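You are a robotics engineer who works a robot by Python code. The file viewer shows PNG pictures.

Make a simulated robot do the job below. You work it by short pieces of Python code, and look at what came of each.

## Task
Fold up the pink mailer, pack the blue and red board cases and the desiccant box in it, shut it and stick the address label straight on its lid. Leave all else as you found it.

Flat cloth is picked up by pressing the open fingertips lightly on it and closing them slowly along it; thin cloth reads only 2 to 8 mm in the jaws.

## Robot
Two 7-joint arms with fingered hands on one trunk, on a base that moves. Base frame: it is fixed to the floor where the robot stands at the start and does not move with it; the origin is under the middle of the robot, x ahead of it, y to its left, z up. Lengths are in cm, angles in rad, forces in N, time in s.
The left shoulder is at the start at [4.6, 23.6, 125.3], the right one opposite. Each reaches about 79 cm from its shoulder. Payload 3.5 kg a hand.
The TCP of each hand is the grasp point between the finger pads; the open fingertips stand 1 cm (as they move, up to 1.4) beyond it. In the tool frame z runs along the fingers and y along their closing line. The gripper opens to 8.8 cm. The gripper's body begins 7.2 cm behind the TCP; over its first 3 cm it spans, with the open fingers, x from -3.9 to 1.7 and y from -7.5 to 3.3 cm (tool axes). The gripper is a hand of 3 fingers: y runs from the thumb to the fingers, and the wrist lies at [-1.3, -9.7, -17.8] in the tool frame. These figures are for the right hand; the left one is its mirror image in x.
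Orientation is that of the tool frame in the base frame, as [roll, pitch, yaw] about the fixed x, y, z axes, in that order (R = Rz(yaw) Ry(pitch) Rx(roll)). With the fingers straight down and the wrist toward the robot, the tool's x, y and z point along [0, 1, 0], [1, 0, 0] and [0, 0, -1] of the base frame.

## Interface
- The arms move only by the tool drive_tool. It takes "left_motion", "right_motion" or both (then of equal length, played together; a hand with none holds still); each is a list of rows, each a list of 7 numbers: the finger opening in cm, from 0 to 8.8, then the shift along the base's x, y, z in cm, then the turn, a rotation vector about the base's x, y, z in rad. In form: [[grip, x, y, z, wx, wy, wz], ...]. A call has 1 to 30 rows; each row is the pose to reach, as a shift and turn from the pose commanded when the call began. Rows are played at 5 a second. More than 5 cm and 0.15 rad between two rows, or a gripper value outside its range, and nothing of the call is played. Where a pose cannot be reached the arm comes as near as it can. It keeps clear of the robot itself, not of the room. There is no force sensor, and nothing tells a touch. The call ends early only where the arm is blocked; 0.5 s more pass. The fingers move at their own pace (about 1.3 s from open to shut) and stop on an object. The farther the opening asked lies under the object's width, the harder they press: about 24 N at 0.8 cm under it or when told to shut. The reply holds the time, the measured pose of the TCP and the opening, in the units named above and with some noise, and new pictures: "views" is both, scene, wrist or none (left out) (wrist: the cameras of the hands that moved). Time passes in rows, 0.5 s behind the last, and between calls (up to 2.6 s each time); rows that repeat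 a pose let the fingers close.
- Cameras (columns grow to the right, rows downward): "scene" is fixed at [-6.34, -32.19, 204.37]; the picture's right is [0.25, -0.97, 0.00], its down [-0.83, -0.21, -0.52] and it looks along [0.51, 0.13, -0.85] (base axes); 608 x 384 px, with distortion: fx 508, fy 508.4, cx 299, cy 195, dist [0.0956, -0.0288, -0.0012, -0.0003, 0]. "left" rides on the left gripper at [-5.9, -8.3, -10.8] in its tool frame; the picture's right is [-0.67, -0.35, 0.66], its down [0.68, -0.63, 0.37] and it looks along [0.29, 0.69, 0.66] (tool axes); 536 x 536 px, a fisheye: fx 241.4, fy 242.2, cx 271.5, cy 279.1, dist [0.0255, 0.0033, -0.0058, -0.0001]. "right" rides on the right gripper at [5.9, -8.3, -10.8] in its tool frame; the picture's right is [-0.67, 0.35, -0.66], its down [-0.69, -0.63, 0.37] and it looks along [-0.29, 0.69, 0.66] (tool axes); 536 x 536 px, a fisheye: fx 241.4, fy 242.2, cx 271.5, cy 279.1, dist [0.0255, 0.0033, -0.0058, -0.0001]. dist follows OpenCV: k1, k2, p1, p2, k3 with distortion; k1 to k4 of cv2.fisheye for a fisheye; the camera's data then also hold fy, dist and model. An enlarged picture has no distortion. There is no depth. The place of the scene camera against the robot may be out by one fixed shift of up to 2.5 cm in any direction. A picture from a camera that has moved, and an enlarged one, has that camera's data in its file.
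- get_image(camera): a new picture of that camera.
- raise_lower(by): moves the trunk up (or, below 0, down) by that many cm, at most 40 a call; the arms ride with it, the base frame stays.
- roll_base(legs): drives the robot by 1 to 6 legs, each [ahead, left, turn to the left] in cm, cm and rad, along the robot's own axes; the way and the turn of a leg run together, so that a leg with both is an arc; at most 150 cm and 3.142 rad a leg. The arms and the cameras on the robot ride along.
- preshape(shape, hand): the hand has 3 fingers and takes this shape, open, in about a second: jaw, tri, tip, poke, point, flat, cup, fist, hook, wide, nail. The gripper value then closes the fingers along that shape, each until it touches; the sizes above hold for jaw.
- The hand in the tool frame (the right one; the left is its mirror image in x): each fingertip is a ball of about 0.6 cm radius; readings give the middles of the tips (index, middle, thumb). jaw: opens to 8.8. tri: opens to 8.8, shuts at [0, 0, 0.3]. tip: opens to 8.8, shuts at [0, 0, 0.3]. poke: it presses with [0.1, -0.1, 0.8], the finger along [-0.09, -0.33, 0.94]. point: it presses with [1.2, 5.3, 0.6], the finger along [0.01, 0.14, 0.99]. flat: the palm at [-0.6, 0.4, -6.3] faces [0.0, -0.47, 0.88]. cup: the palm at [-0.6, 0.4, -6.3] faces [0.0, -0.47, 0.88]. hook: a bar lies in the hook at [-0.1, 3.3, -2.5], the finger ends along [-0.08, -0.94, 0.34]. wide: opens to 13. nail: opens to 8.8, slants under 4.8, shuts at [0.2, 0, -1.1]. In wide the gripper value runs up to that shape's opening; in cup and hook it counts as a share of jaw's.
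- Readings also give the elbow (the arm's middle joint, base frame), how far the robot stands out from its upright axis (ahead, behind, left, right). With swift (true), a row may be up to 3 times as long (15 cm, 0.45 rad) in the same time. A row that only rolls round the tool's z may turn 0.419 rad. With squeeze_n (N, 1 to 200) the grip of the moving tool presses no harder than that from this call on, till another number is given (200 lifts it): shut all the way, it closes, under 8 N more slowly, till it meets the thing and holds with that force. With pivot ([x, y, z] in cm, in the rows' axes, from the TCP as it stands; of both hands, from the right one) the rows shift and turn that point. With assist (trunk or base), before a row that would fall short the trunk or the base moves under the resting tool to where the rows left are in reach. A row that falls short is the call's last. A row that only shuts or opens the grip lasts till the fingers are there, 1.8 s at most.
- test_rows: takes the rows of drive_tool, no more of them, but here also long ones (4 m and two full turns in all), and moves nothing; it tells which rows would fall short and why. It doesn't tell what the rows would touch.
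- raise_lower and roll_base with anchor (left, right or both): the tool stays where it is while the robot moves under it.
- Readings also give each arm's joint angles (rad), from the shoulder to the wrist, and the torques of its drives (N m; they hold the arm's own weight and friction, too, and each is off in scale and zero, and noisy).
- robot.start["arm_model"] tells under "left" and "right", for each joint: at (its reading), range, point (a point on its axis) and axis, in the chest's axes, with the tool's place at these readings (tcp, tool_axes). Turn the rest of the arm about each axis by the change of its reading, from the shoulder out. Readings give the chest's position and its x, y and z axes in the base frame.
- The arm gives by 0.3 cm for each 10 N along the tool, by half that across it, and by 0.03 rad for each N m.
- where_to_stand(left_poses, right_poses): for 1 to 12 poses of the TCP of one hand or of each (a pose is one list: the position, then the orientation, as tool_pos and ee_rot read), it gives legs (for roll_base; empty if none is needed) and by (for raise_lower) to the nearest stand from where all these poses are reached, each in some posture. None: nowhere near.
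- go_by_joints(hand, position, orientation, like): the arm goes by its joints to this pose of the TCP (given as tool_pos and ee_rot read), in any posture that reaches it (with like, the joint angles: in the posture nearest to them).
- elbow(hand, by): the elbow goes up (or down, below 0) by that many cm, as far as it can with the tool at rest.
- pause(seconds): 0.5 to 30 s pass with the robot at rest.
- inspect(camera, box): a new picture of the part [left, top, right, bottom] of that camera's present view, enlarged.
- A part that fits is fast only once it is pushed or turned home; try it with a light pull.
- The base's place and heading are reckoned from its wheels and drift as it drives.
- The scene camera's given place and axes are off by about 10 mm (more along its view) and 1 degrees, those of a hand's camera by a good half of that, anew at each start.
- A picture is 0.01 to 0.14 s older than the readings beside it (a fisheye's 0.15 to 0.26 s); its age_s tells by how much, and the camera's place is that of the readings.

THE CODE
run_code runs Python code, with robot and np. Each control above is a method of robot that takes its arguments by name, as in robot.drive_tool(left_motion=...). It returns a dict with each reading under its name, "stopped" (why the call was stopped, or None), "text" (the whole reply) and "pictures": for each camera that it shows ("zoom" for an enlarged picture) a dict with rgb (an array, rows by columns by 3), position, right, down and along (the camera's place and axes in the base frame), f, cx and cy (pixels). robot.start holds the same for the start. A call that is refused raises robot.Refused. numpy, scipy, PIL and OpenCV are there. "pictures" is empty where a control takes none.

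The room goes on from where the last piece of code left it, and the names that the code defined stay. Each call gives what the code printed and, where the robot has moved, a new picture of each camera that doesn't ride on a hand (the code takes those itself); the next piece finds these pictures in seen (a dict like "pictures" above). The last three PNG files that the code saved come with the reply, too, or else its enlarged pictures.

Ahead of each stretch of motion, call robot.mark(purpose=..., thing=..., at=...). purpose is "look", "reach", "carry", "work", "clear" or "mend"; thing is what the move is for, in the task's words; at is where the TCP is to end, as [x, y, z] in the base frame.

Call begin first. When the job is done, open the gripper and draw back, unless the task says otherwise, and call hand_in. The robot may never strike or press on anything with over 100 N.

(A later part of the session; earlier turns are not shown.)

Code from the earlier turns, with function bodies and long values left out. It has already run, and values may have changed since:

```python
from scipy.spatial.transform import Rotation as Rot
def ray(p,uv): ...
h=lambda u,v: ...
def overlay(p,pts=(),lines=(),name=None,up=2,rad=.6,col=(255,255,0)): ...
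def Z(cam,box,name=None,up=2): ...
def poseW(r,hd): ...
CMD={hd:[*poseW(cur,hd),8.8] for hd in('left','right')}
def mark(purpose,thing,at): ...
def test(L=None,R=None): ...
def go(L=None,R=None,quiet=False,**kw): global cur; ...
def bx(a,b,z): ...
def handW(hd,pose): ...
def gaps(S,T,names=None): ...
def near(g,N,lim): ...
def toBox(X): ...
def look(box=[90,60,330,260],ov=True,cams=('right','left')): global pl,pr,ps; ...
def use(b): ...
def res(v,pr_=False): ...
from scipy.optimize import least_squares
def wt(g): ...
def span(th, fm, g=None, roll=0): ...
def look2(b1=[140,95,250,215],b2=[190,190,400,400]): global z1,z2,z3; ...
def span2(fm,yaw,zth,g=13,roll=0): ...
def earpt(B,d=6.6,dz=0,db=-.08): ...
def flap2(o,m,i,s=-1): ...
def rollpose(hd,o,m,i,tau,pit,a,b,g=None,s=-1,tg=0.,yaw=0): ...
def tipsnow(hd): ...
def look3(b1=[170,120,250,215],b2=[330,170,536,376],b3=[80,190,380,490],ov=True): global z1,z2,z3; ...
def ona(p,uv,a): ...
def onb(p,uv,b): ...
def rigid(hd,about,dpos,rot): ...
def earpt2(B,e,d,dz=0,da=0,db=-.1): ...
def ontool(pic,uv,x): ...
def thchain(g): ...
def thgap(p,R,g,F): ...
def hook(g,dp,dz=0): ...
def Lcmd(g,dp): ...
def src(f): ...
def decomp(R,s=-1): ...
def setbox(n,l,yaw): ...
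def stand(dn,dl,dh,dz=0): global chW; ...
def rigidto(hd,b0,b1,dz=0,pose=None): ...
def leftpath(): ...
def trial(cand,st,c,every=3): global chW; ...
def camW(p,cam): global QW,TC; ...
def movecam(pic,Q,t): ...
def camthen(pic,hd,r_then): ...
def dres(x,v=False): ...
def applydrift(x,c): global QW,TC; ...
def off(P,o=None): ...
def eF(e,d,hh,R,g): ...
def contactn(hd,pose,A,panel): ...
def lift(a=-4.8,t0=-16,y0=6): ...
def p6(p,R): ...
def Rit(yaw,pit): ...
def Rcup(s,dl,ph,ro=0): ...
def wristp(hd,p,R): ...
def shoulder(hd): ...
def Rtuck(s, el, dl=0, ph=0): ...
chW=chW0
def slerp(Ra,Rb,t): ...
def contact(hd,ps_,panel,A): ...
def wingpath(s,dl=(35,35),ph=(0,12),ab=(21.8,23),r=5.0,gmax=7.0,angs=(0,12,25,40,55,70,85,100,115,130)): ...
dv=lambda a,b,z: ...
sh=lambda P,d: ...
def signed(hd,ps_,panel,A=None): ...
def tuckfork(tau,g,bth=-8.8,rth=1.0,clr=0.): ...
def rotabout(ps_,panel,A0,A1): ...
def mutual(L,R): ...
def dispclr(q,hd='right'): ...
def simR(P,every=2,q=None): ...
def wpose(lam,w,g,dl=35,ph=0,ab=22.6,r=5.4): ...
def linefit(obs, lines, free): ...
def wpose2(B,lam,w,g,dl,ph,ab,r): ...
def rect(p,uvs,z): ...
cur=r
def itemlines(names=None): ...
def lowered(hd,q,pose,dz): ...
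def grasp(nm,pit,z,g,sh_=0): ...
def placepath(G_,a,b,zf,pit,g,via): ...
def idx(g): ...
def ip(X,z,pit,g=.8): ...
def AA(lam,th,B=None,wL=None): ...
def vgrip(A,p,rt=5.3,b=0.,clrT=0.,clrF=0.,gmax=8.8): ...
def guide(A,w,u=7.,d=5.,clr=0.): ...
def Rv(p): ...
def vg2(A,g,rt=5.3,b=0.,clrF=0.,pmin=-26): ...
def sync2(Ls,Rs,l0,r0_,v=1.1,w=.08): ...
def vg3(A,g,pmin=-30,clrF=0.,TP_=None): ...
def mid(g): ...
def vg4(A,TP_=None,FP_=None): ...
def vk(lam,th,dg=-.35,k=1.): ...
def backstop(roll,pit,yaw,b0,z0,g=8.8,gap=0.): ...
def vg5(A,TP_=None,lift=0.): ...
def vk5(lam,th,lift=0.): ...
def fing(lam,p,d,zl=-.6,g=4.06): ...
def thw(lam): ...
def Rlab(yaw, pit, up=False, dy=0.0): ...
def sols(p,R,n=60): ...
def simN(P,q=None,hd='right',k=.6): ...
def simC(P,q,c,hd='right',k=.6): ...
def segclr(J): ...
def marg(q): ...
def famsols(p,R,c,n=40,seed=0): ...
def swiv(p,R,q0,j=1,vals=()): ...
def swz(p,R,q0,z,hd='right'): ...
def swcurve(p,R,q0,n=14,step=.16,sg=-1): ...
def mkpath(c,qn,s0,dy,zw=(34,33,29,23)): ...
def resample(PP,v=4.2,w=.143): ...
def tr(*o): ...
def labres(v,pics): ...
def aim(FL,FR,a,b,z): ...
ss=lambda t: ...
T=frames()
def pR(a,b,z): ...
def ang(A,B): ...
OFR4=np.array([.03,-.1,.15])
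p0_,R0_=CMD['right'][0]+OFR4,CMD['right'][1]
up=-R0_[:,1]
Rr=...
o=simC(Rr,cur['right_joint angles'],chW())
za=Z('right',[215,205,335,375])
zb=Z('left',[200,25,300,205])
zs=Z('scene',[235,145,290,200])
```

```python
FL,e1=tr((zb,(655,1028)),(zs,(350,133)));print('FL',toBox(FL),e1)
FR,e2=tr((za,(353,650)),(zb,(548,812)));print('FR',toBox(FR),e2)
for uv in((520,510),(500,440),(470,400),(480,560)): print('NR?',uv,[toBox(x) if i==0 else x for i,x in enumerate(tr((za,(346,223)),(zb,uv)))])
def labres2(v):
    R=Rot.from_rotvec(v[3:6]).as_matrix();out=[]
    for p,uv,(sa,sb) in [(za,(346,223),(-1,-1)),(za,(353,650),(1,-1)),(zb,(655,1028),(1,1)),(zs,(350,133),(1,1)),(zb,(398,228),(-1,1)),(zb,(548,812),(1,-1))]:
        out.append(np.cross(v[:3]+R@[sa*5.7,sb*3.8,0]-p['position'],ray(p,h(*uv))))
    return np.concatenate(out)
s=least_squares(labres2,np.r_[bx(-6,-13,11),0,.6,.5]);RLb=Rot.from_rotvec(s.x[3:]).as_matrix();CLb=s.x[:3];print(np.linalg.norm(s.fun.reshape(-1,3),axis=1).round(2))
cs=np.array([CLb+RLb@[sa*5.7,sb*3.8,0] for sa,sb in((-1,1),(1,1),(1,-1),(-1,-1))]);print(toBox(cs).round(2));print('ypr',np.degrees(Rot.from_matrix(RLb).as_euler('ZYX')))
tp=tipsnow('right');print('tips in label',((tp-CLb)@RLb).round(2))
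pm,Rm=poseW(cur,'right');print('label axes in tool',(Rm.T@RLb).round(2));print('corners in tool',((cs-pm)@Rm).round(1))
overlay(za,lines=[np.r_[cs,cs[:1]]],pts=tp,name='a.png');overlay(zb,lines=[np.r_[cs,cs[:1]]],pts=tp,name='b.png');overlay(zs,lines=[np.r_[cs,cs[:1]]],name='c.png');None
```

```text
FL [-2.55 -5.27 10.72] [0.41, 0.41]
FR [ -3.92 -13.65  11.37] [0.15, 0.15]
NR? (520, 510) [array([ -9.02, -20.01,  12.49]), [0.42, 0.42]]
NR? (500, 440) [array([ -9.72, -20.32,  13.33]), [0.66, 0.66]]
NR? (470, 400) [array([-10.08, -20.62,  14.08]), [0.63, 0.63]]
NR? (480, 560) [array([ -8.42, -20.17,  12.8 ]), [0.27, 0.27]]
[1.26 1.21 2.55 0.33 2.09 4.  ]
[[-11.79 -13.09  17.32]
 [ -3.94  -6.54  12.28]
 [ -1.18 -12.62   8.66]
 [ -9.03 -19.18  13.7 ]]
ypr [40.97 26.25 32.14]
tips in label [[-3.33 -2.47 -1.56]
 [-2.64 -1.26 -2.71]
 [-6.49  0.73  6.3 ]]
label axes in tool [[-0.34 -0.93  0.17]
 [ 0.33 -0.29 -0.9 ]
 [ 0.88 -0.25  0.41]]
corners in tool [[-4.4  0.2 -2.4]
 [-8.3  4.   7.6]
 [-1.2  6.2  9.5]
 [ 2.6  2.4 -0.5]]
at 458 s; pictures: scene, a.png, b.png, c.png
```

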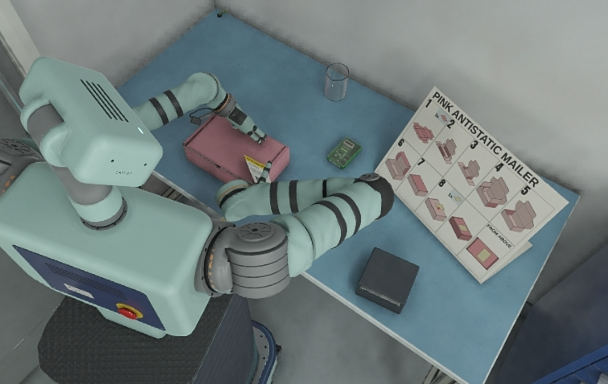

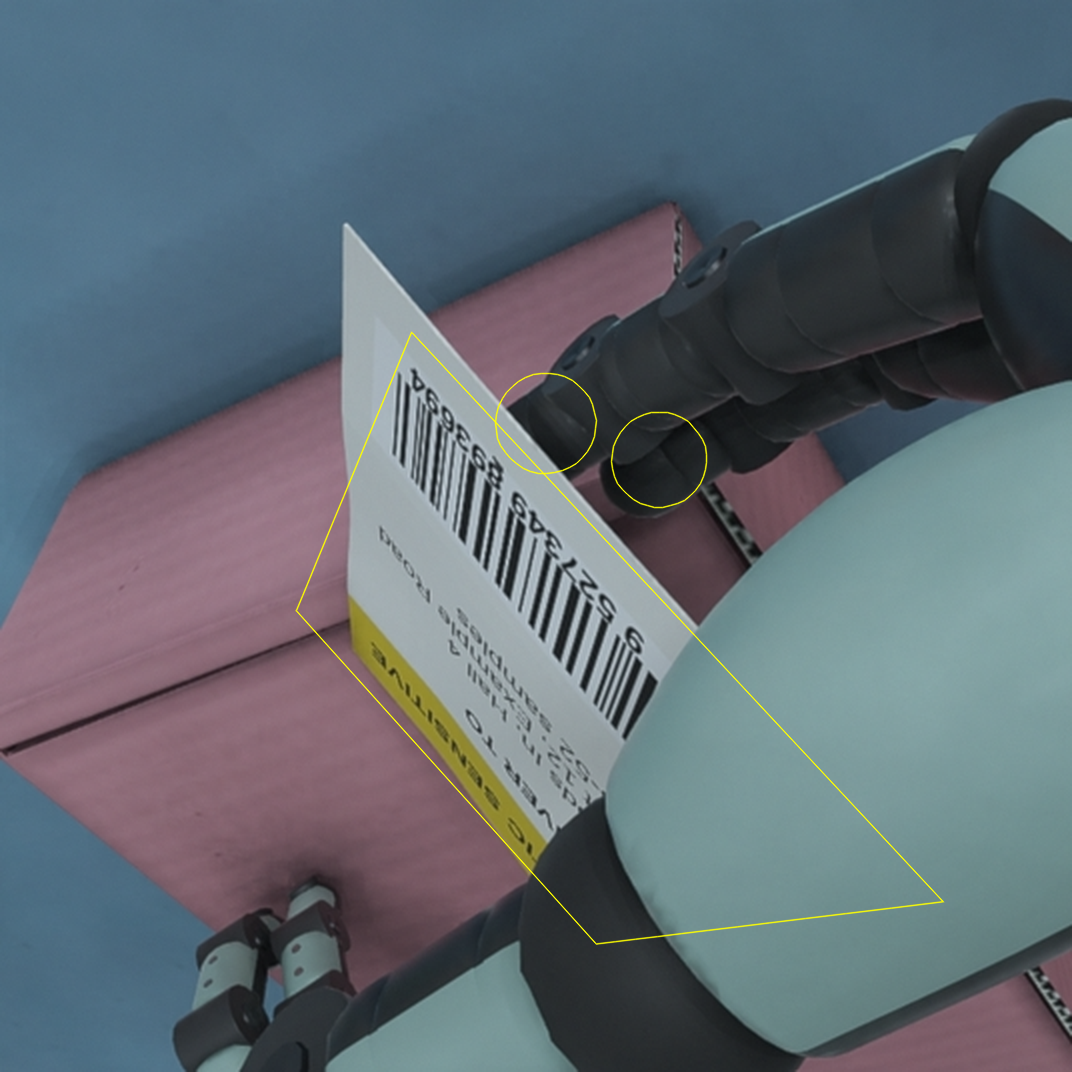

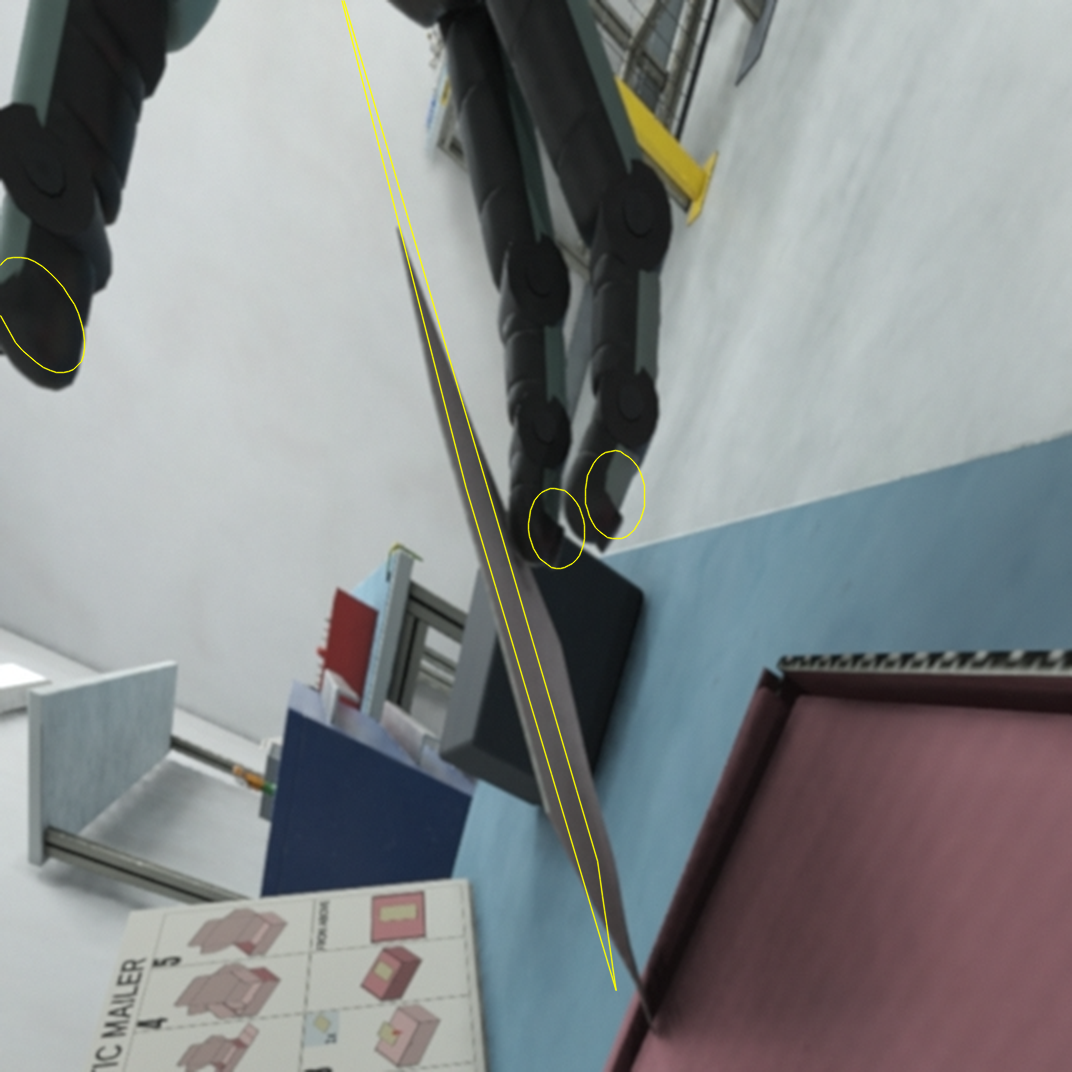

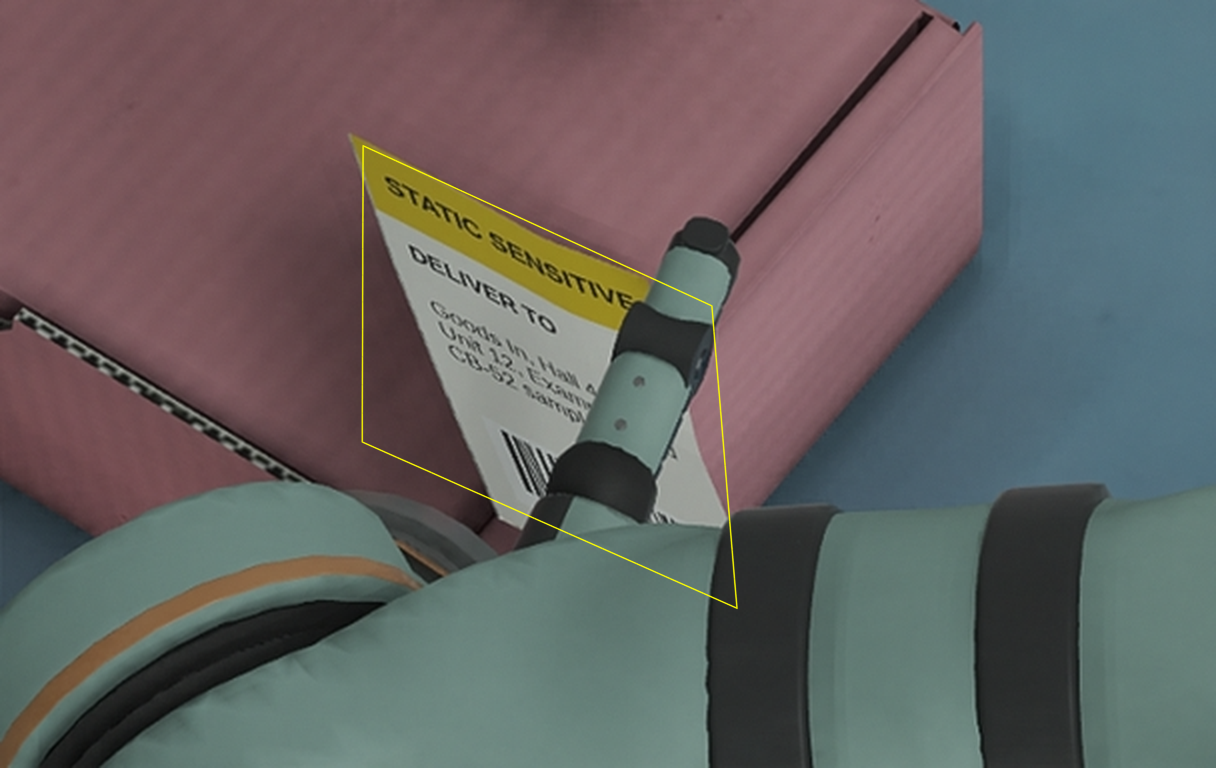

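```python
OB=[(za,(346,223),(-1,-1)),(za,(353,650),(1,-1)),(zb,(655,1028),(1,-1)),(zs,(350,133),(1,1)),(zb,(398,228),(-1,1)),(zb,(548,812),(1,1))]
def labfit(OB,v0):
    def res(v):
        R=Rot.from_rotvec(v[3:6]).as_matrix();return np.concatenate([np.cross(v[:3]+R@[sa*5.7,sb*3.8,0]-p['position'],ray(p,h(*uv))) for p,uv,(sa,sb) in OB])
    s=least_squares(res,v0);R=Rot.from_rotvec(s.x[3:]).as_matrix();C=s.x[:3];print('res',np.linalg.norm(s.fun.reshape(-1,3),axis=1).round(2))
    cs=np.array([C+R@[sa*5.7,sb*3.8,0] for sa,sb in((-1,1),(1,1),(1,-1),(-1,-1))]);print('NL FL FR NR',toBox(cs).round(2).tolist());print('ypr',np.degrees(Rot.from_matrix(R).as_euler('ZYX')).round(1));return C,R,cs
CLb,RLb,cs=labfit(OB,s.x)
print('FR',[toBox(x) if i==0 else x for i,x in enumerate(tr((za,(353,650)),(zb,(655,1028))))],'FL',[toBox(x) if i==0 else x for i,x in enumerate(tr((zs,(350,133)),(zb,(548,812))))])
print('tips in label',((tp-CLb)@RLb).round(2));print('label axes in tool',(Rm.T@RLb).round(2));print('corners in tool',((cs-pm)@Rm).round(1))
overlay(za,lines=[np.r_[cs,cs[:1]]],pts=tp,name='a.png');overlay(zb,lines=[np.r_[cs,cs[:1]]],pts=tp,name='b.png');overlay(zs,lines=[np.r_[cs,cs[:1]]],name='c.png');None
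```

```text
res [0.22 0.05 0.22 0.14 0.26 0.04]
NL FL FR NR [[-10.94, -15.3, 16.1], [-4.25, -6.53, 13.25], [-0.91, -10.8, 7.92], [-7.61, -19.58, 10.78]]
ypr [53.8 14.5 46.3]
FR [array([ -1.02, -10.88,   8.1 ]), [0.01, 0.01]] FL [array([-4.27, -6.61, 13.17]), [0.04, 0.04]]
tips in label [[-4.39 -0.58 -0.9 ]
 [-3.44  0.18 -2.24]
 [-6.12  4.62  6.31]]
label axes in tool [[-0.58 -0.75  0.33]
 [ 0.19 -0.51 -0.84]
 [ 0.79 -0.42  0.44]]
corners in tool [[-1.9  0.9 -1.9]
 [-8.5  3.1  7.1]
 [-2.8  7.  10.3]
 [ 3.8  4.8  1.3]]
at 458 s; pictures: a.png, b.png, c.png
```

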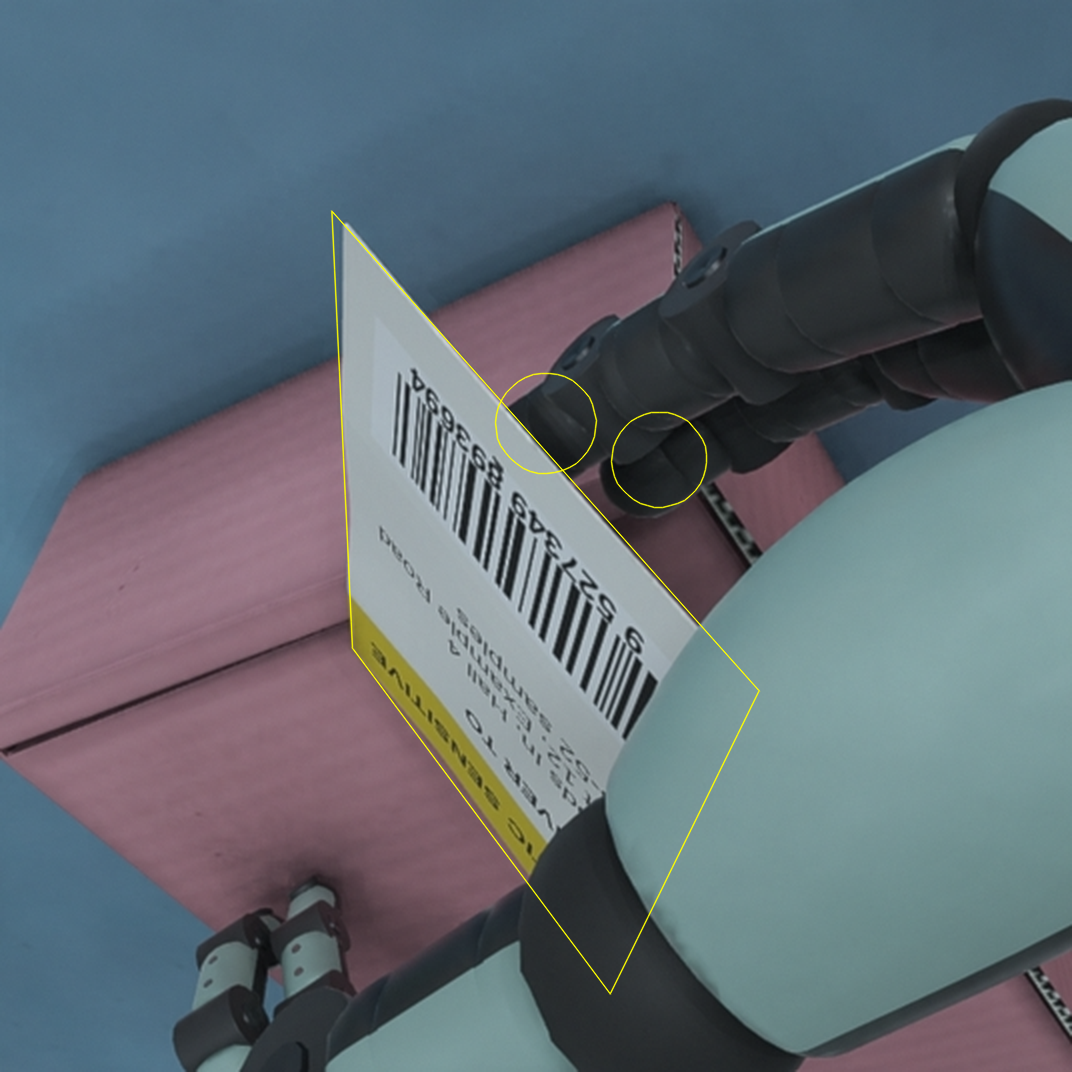

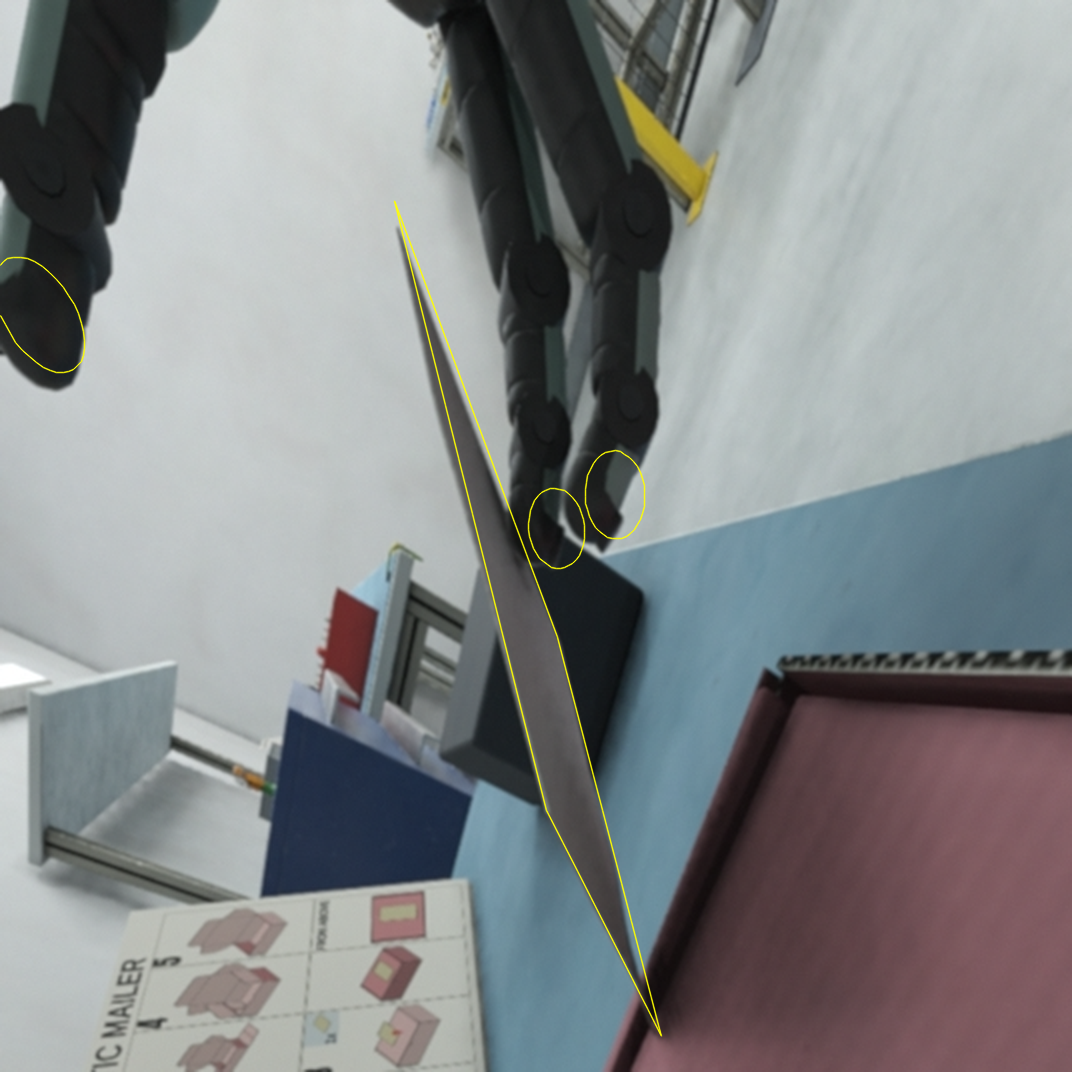

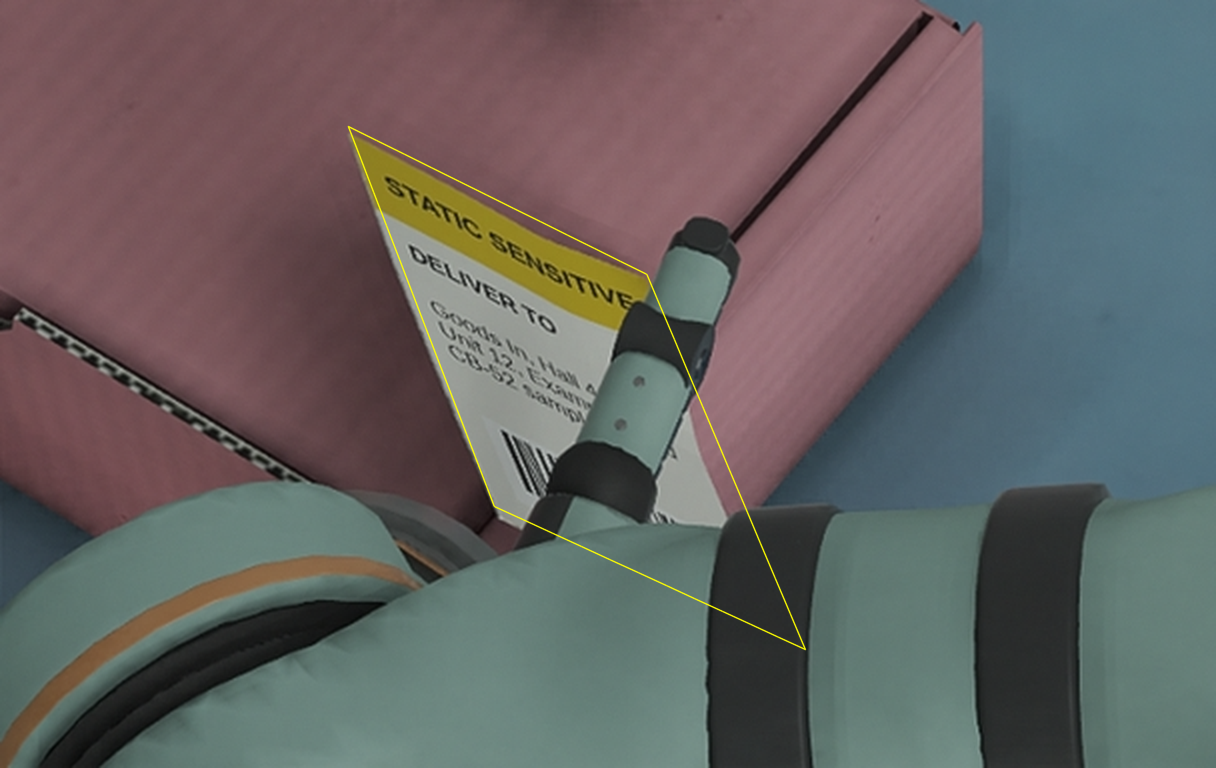

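```python
I0=toBox(tp[0]);FRb=np.array([-1.0,-10.88,8.0]);R0_=CMD['right'][1]
d0=I0-FRb;a0=np.arctan2(d0[1],-d0[0]);a1=np.arctan2(3.2,9.6);r0_=np.hypot(*d0[:2]);print(I0,np.degrees([a0,a1]),r0_)
def idx(g): return np.array([.55,.6+4.3*g/8.8+.55*(g/8.8)**3,.3-.3*(g/8.8)**3])
n=12;Rr=[]
for k in range(1,n+1):
    t=k/n;u=.5*t+.5*ss(t);an=a0+(a1-a0)*u;r=r0_+(10.15-r0_)*u;g=8.8+(1.6-8.8)*t
    X=bx(FRb[0]-r*np.cos(an),FRb[1]+r*np.sin(an),I0[2]+(11.0-I0[2])*u)
    gl=min(8.8,g+.4);Rr.append((X-R0_@idx(gl),R0_,g))
X=bx(FRb[0]-10.15*np.cos(a1),FRb[1]+10.15*np.sin(a1),11.0);Rr+=[(X-R0_@idx(.7),R0_,.6),(X-R0_@idx(0),R0_,0.),(X-R0_@idx(0),R0_,0.)]
for x in Rr[::2]: S,N=handW('right',x);print(toBox(x[0]).round(1),round(x[2],1),near(gaps(S,T),N,2))
print(mutual([CMD['left']],Rr).min())
if test(R=off(Rr,OFR4)):
    mark('mend','address label',Rr[-1][0]);ok=go(R=off(Rr,OFR4),squeeze_n=8);print(cur['right_fingertips'])
    look(box=[190,100,295,205],ov=False)
```

```text
[ -8.86 -16.49  12.1 ] [-35.51  18.43] 9.658726091582977
[ -8.1 -16.2  17.3] 8.2 
[ -9.1 -14.9  16.4] 7.0 
[-10.  -13.2  15.5] 5.8 
[-10.6 -11.3  14.6] 4.6 
[-10.8  -9.4  13.8] 3.4 
[-10.7  -7.9  13. ] 2.2 
[-10.8  -7.3  12.1] 0.6 
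[-10.9  -7.3  11.7] 0.0 
10.1
test 15 ['every row is in reach']
  msg ["right joints allow a turn about the tool's z of: [3.316, -1.571]"]
t 462.3
  left W [ 21.64 -51.25   8.99] err [ 0.1  -0.29  0.34] [-0.1 -0.1  0.1] open 4.38 elb [-11. -34.  27.] 
     q [0.808, 0.265, -0.581, 1.084, 1.604, -1.323, -1.121] tq [10.78, 2.02, 0.95, 1.8, -0.44, -0.19, 0.01]
  right W [  6.33 -56.37  11.62] err [0.04 0.12 0.04] [ 0.   0.  -0.1] open 4.15 elb [  6. -85.  32.] 
     q [1.061, 0.346, -1.667, 1.969, 0.82, -1.925, -0.431] tq [8.5, 0.79, 4.97, 2.54, -0.29, -0.32, -0.18]
[[0.45, 2.34, 0.37], [-0.91, 3.12, 0.27], [0.06, -2.48, 0.33]]
at 463 s; pictures: scene, r.png, s.png, l.png
```

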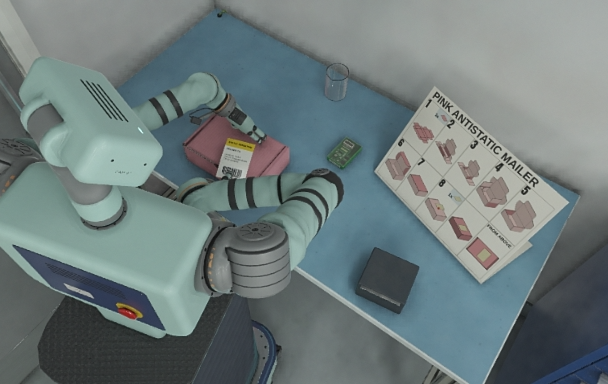

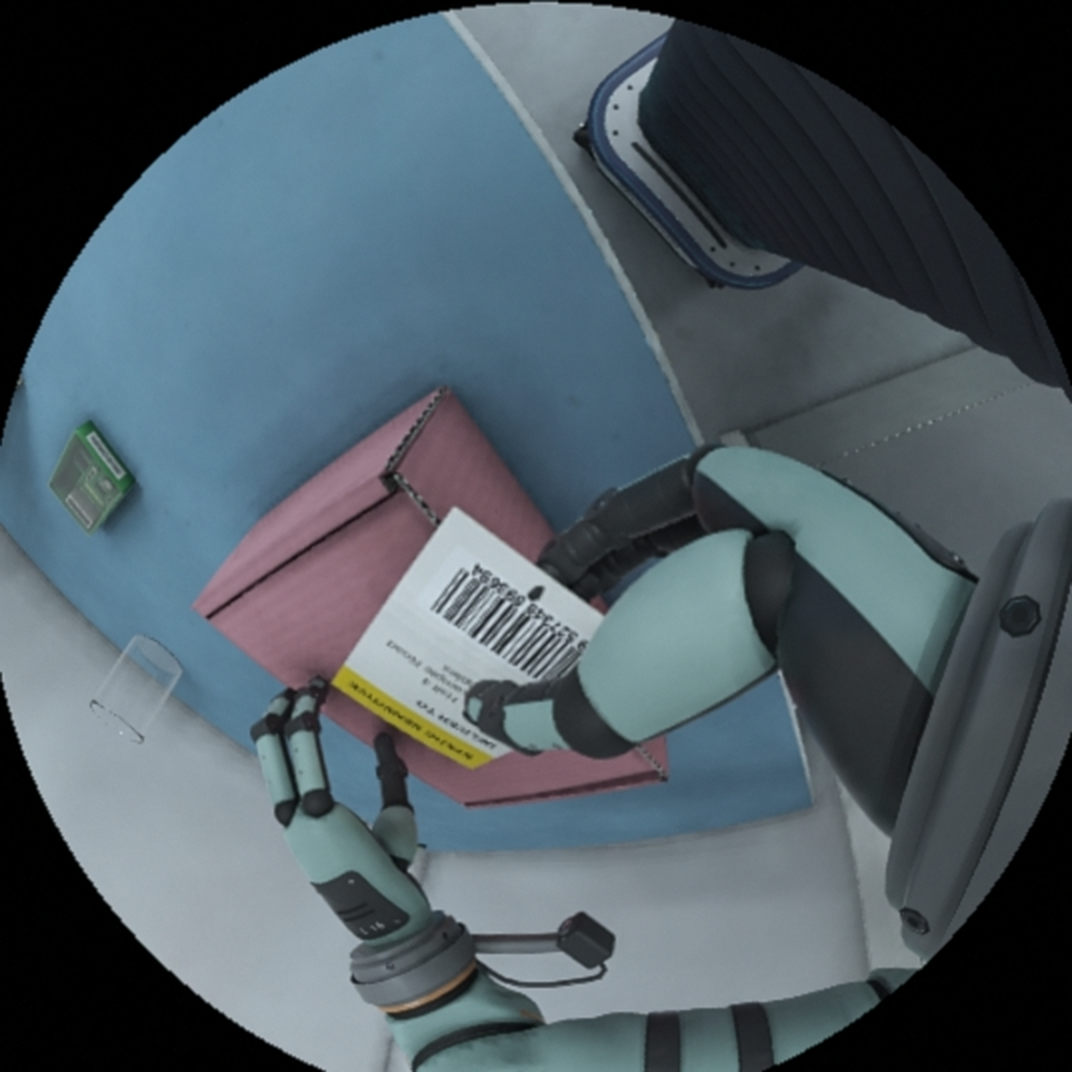

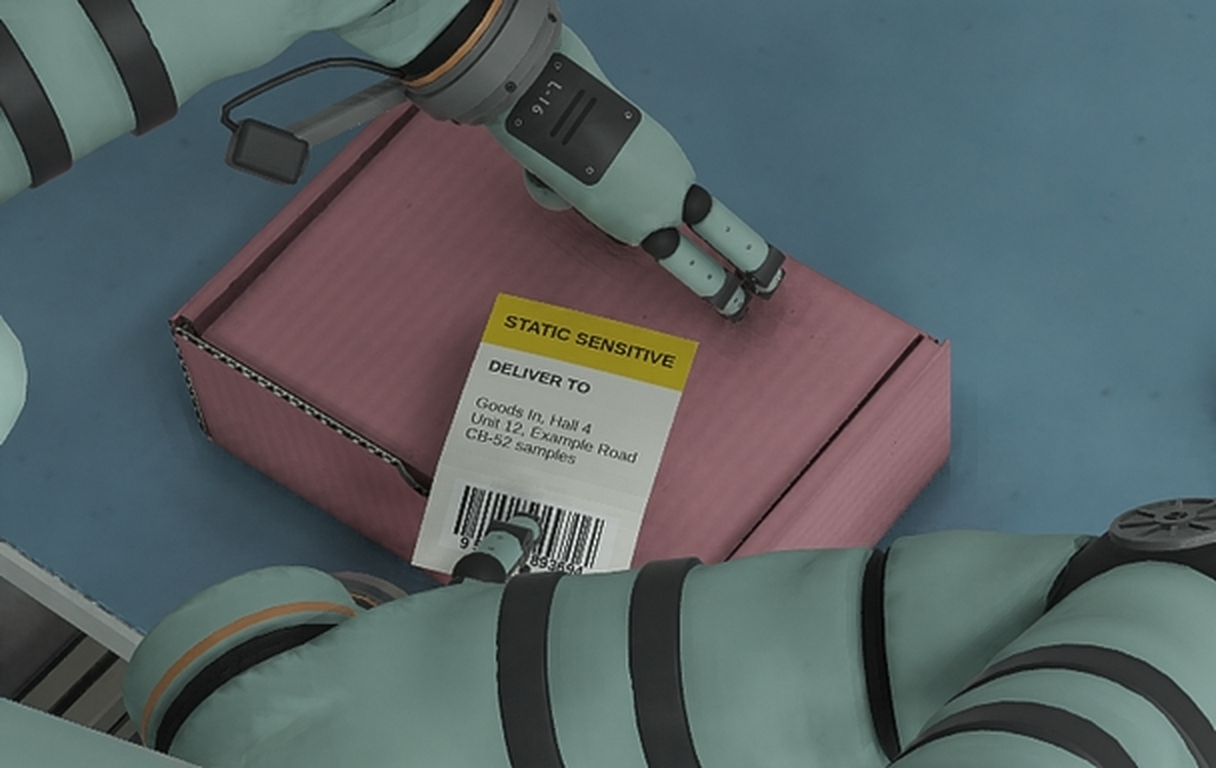

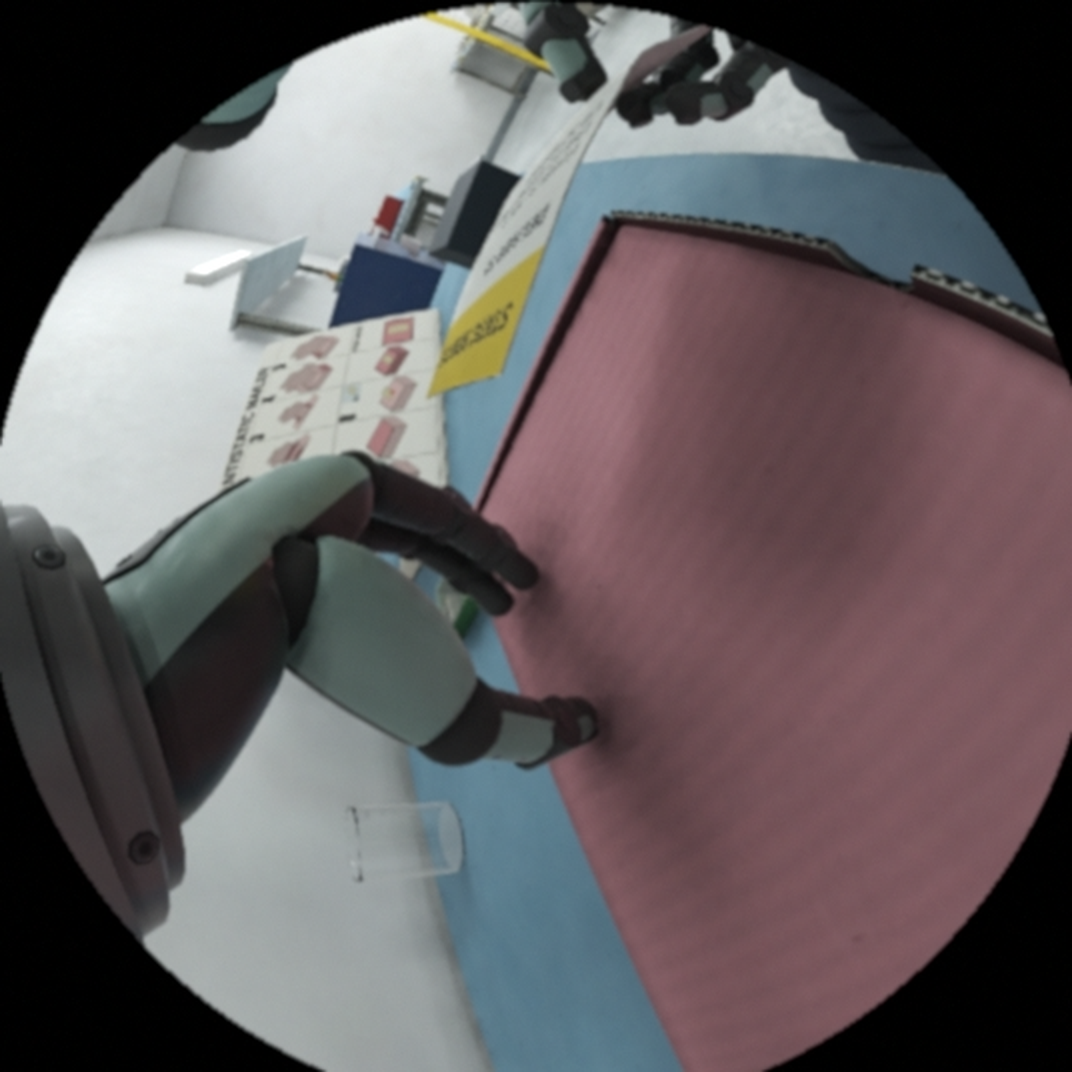

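```python
za=Z('right',[240,260,310,330]);overlay(za,name='a.png')
zb=Z('left',[290,5,390,85]);overlay(zb,name='b.png')
pm,Rm=poseW(cur,'right');tp=tipsnow('right');print(((tp-pm)@Rm).round(2));print(cur['text'])
```

```text
[[ 0.53  0.44  0.05]
 [-0.84  1.37  0.13]
 [ 0.11 -0.8  -0.13]]
time_s: 462.3
left_tool_pos: [78.02, 2.08, 88.99]
left_ee_rot: [3.105, -0.351, -0.355]
left_opening: 4.38
left_shape: jaw
left_fingertips: [[-0.51, 2.9, 0.28], [0.88, 2.82, 0.37], [0.11, -2.73, 0.24]]
left_joint angles: [0.808, 0.265, -0.581, 1.084, 1.604, -1.323, -1.121]
left_joint torques: [10.78, 2.02, 0.95, 1.8, -0.44, -0.19, 0.01]
left_elbow: [53.84, 30.41, 107.09]
right_tool_pos: [61.9, 2.94, 91.62]
right_ee_rot: [-1.771, 0.161, -1.713]
right_opening: 4.15
right_shape: jaw
right_fingertips: [[0.45, 2.34, 0.37], [-0.91, 3.12, 0.27], [0.06, -2.48, 0.33]]
right_joint angles: [1.061, 0.346, -1.667, 1.969, 0.82, -1.925, -0.431]
right_joint torques: [8.5, 0.79, 4.97, 2.54, -0.29, -0.32, -0.18]
right_elbow: [50.68, -23.51, 111.75]
right joints allow a turn about the tool's z of: [3.316, -1.571]
trunk travel left (down, up): [-34.1, 11.4]
robot x, y, heading: [24.45, 6.94, -0.116]
stands out: [57.0, 25.6, 34.7, 33.3]
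chest position: [22.97, 6.95, 126.58]
chest axes: [[0.9927, -0.1147, -0.0375], [0.1148, 0.9934, -0.0003], [0.0372, -0.004, 0.9993]]
at 463 s; pictures: scene, a.png, b.png
```

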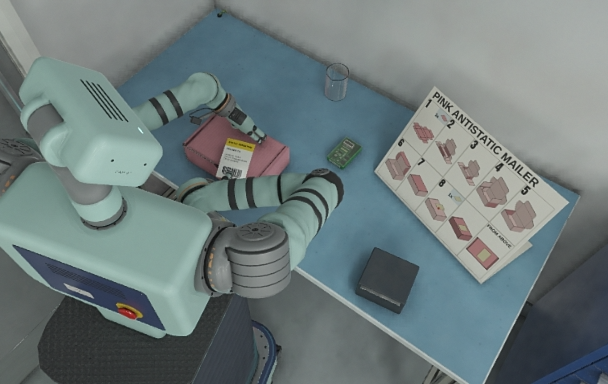

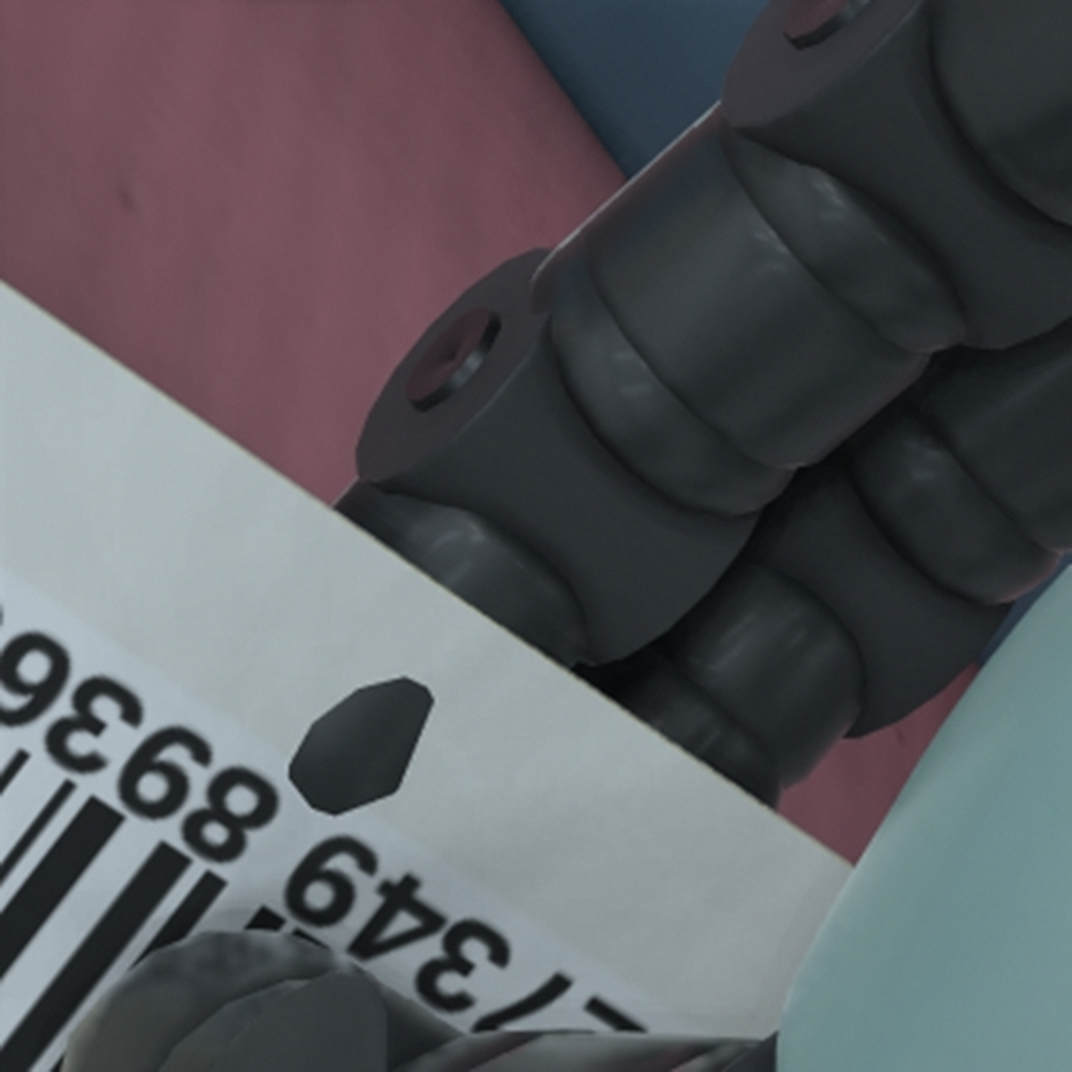

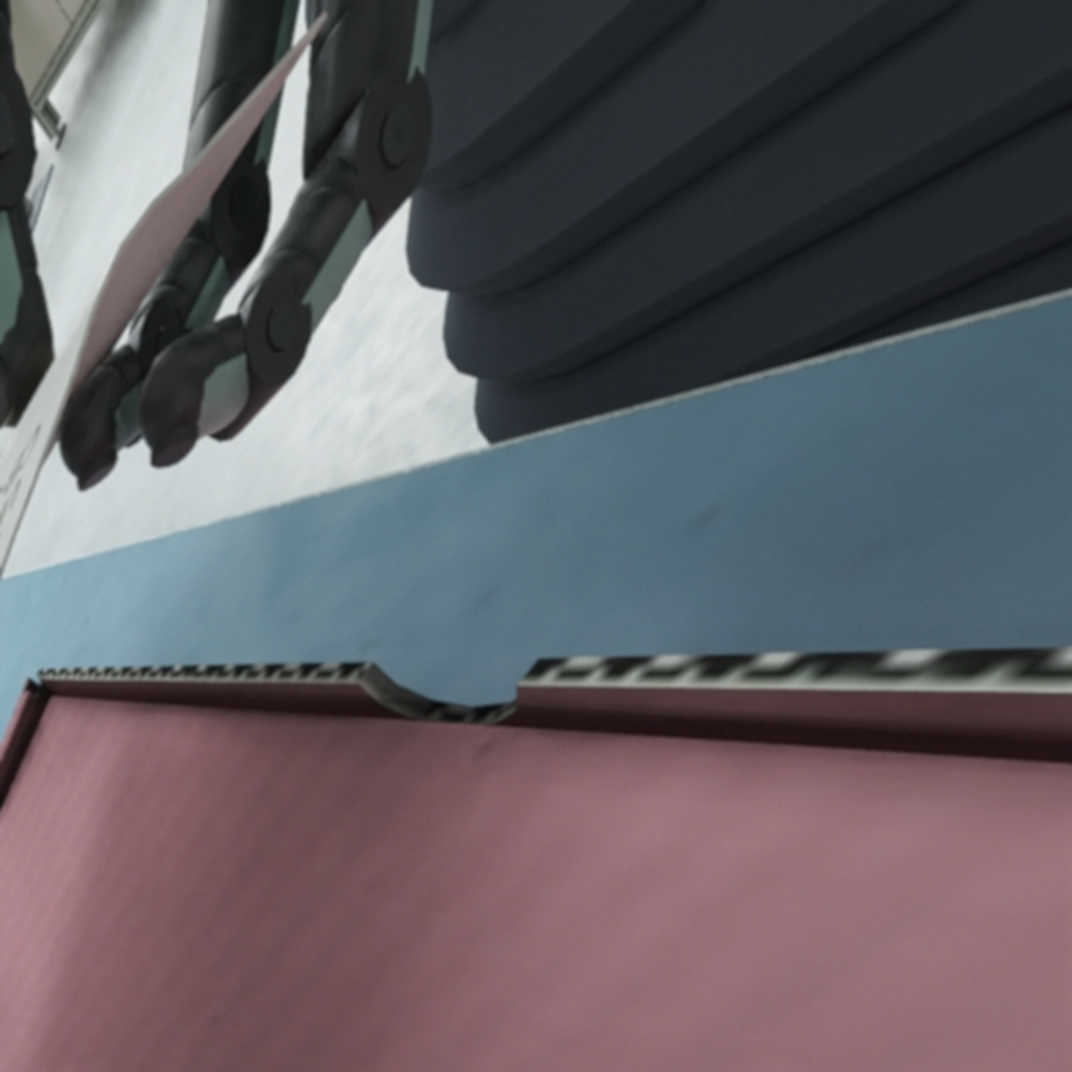

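```python
za=Z('right',[150,240,320,400]);overlay(za,name='a.png')
zb=Z('left',[205,5,365,205]);overlay(zb,name='b.png')
zs=Z('scene',[210,132,270,185]);overlay(zs,name='c.png');None
```

```text
at 463 s; pictures: a.png, b.png, c.png
```

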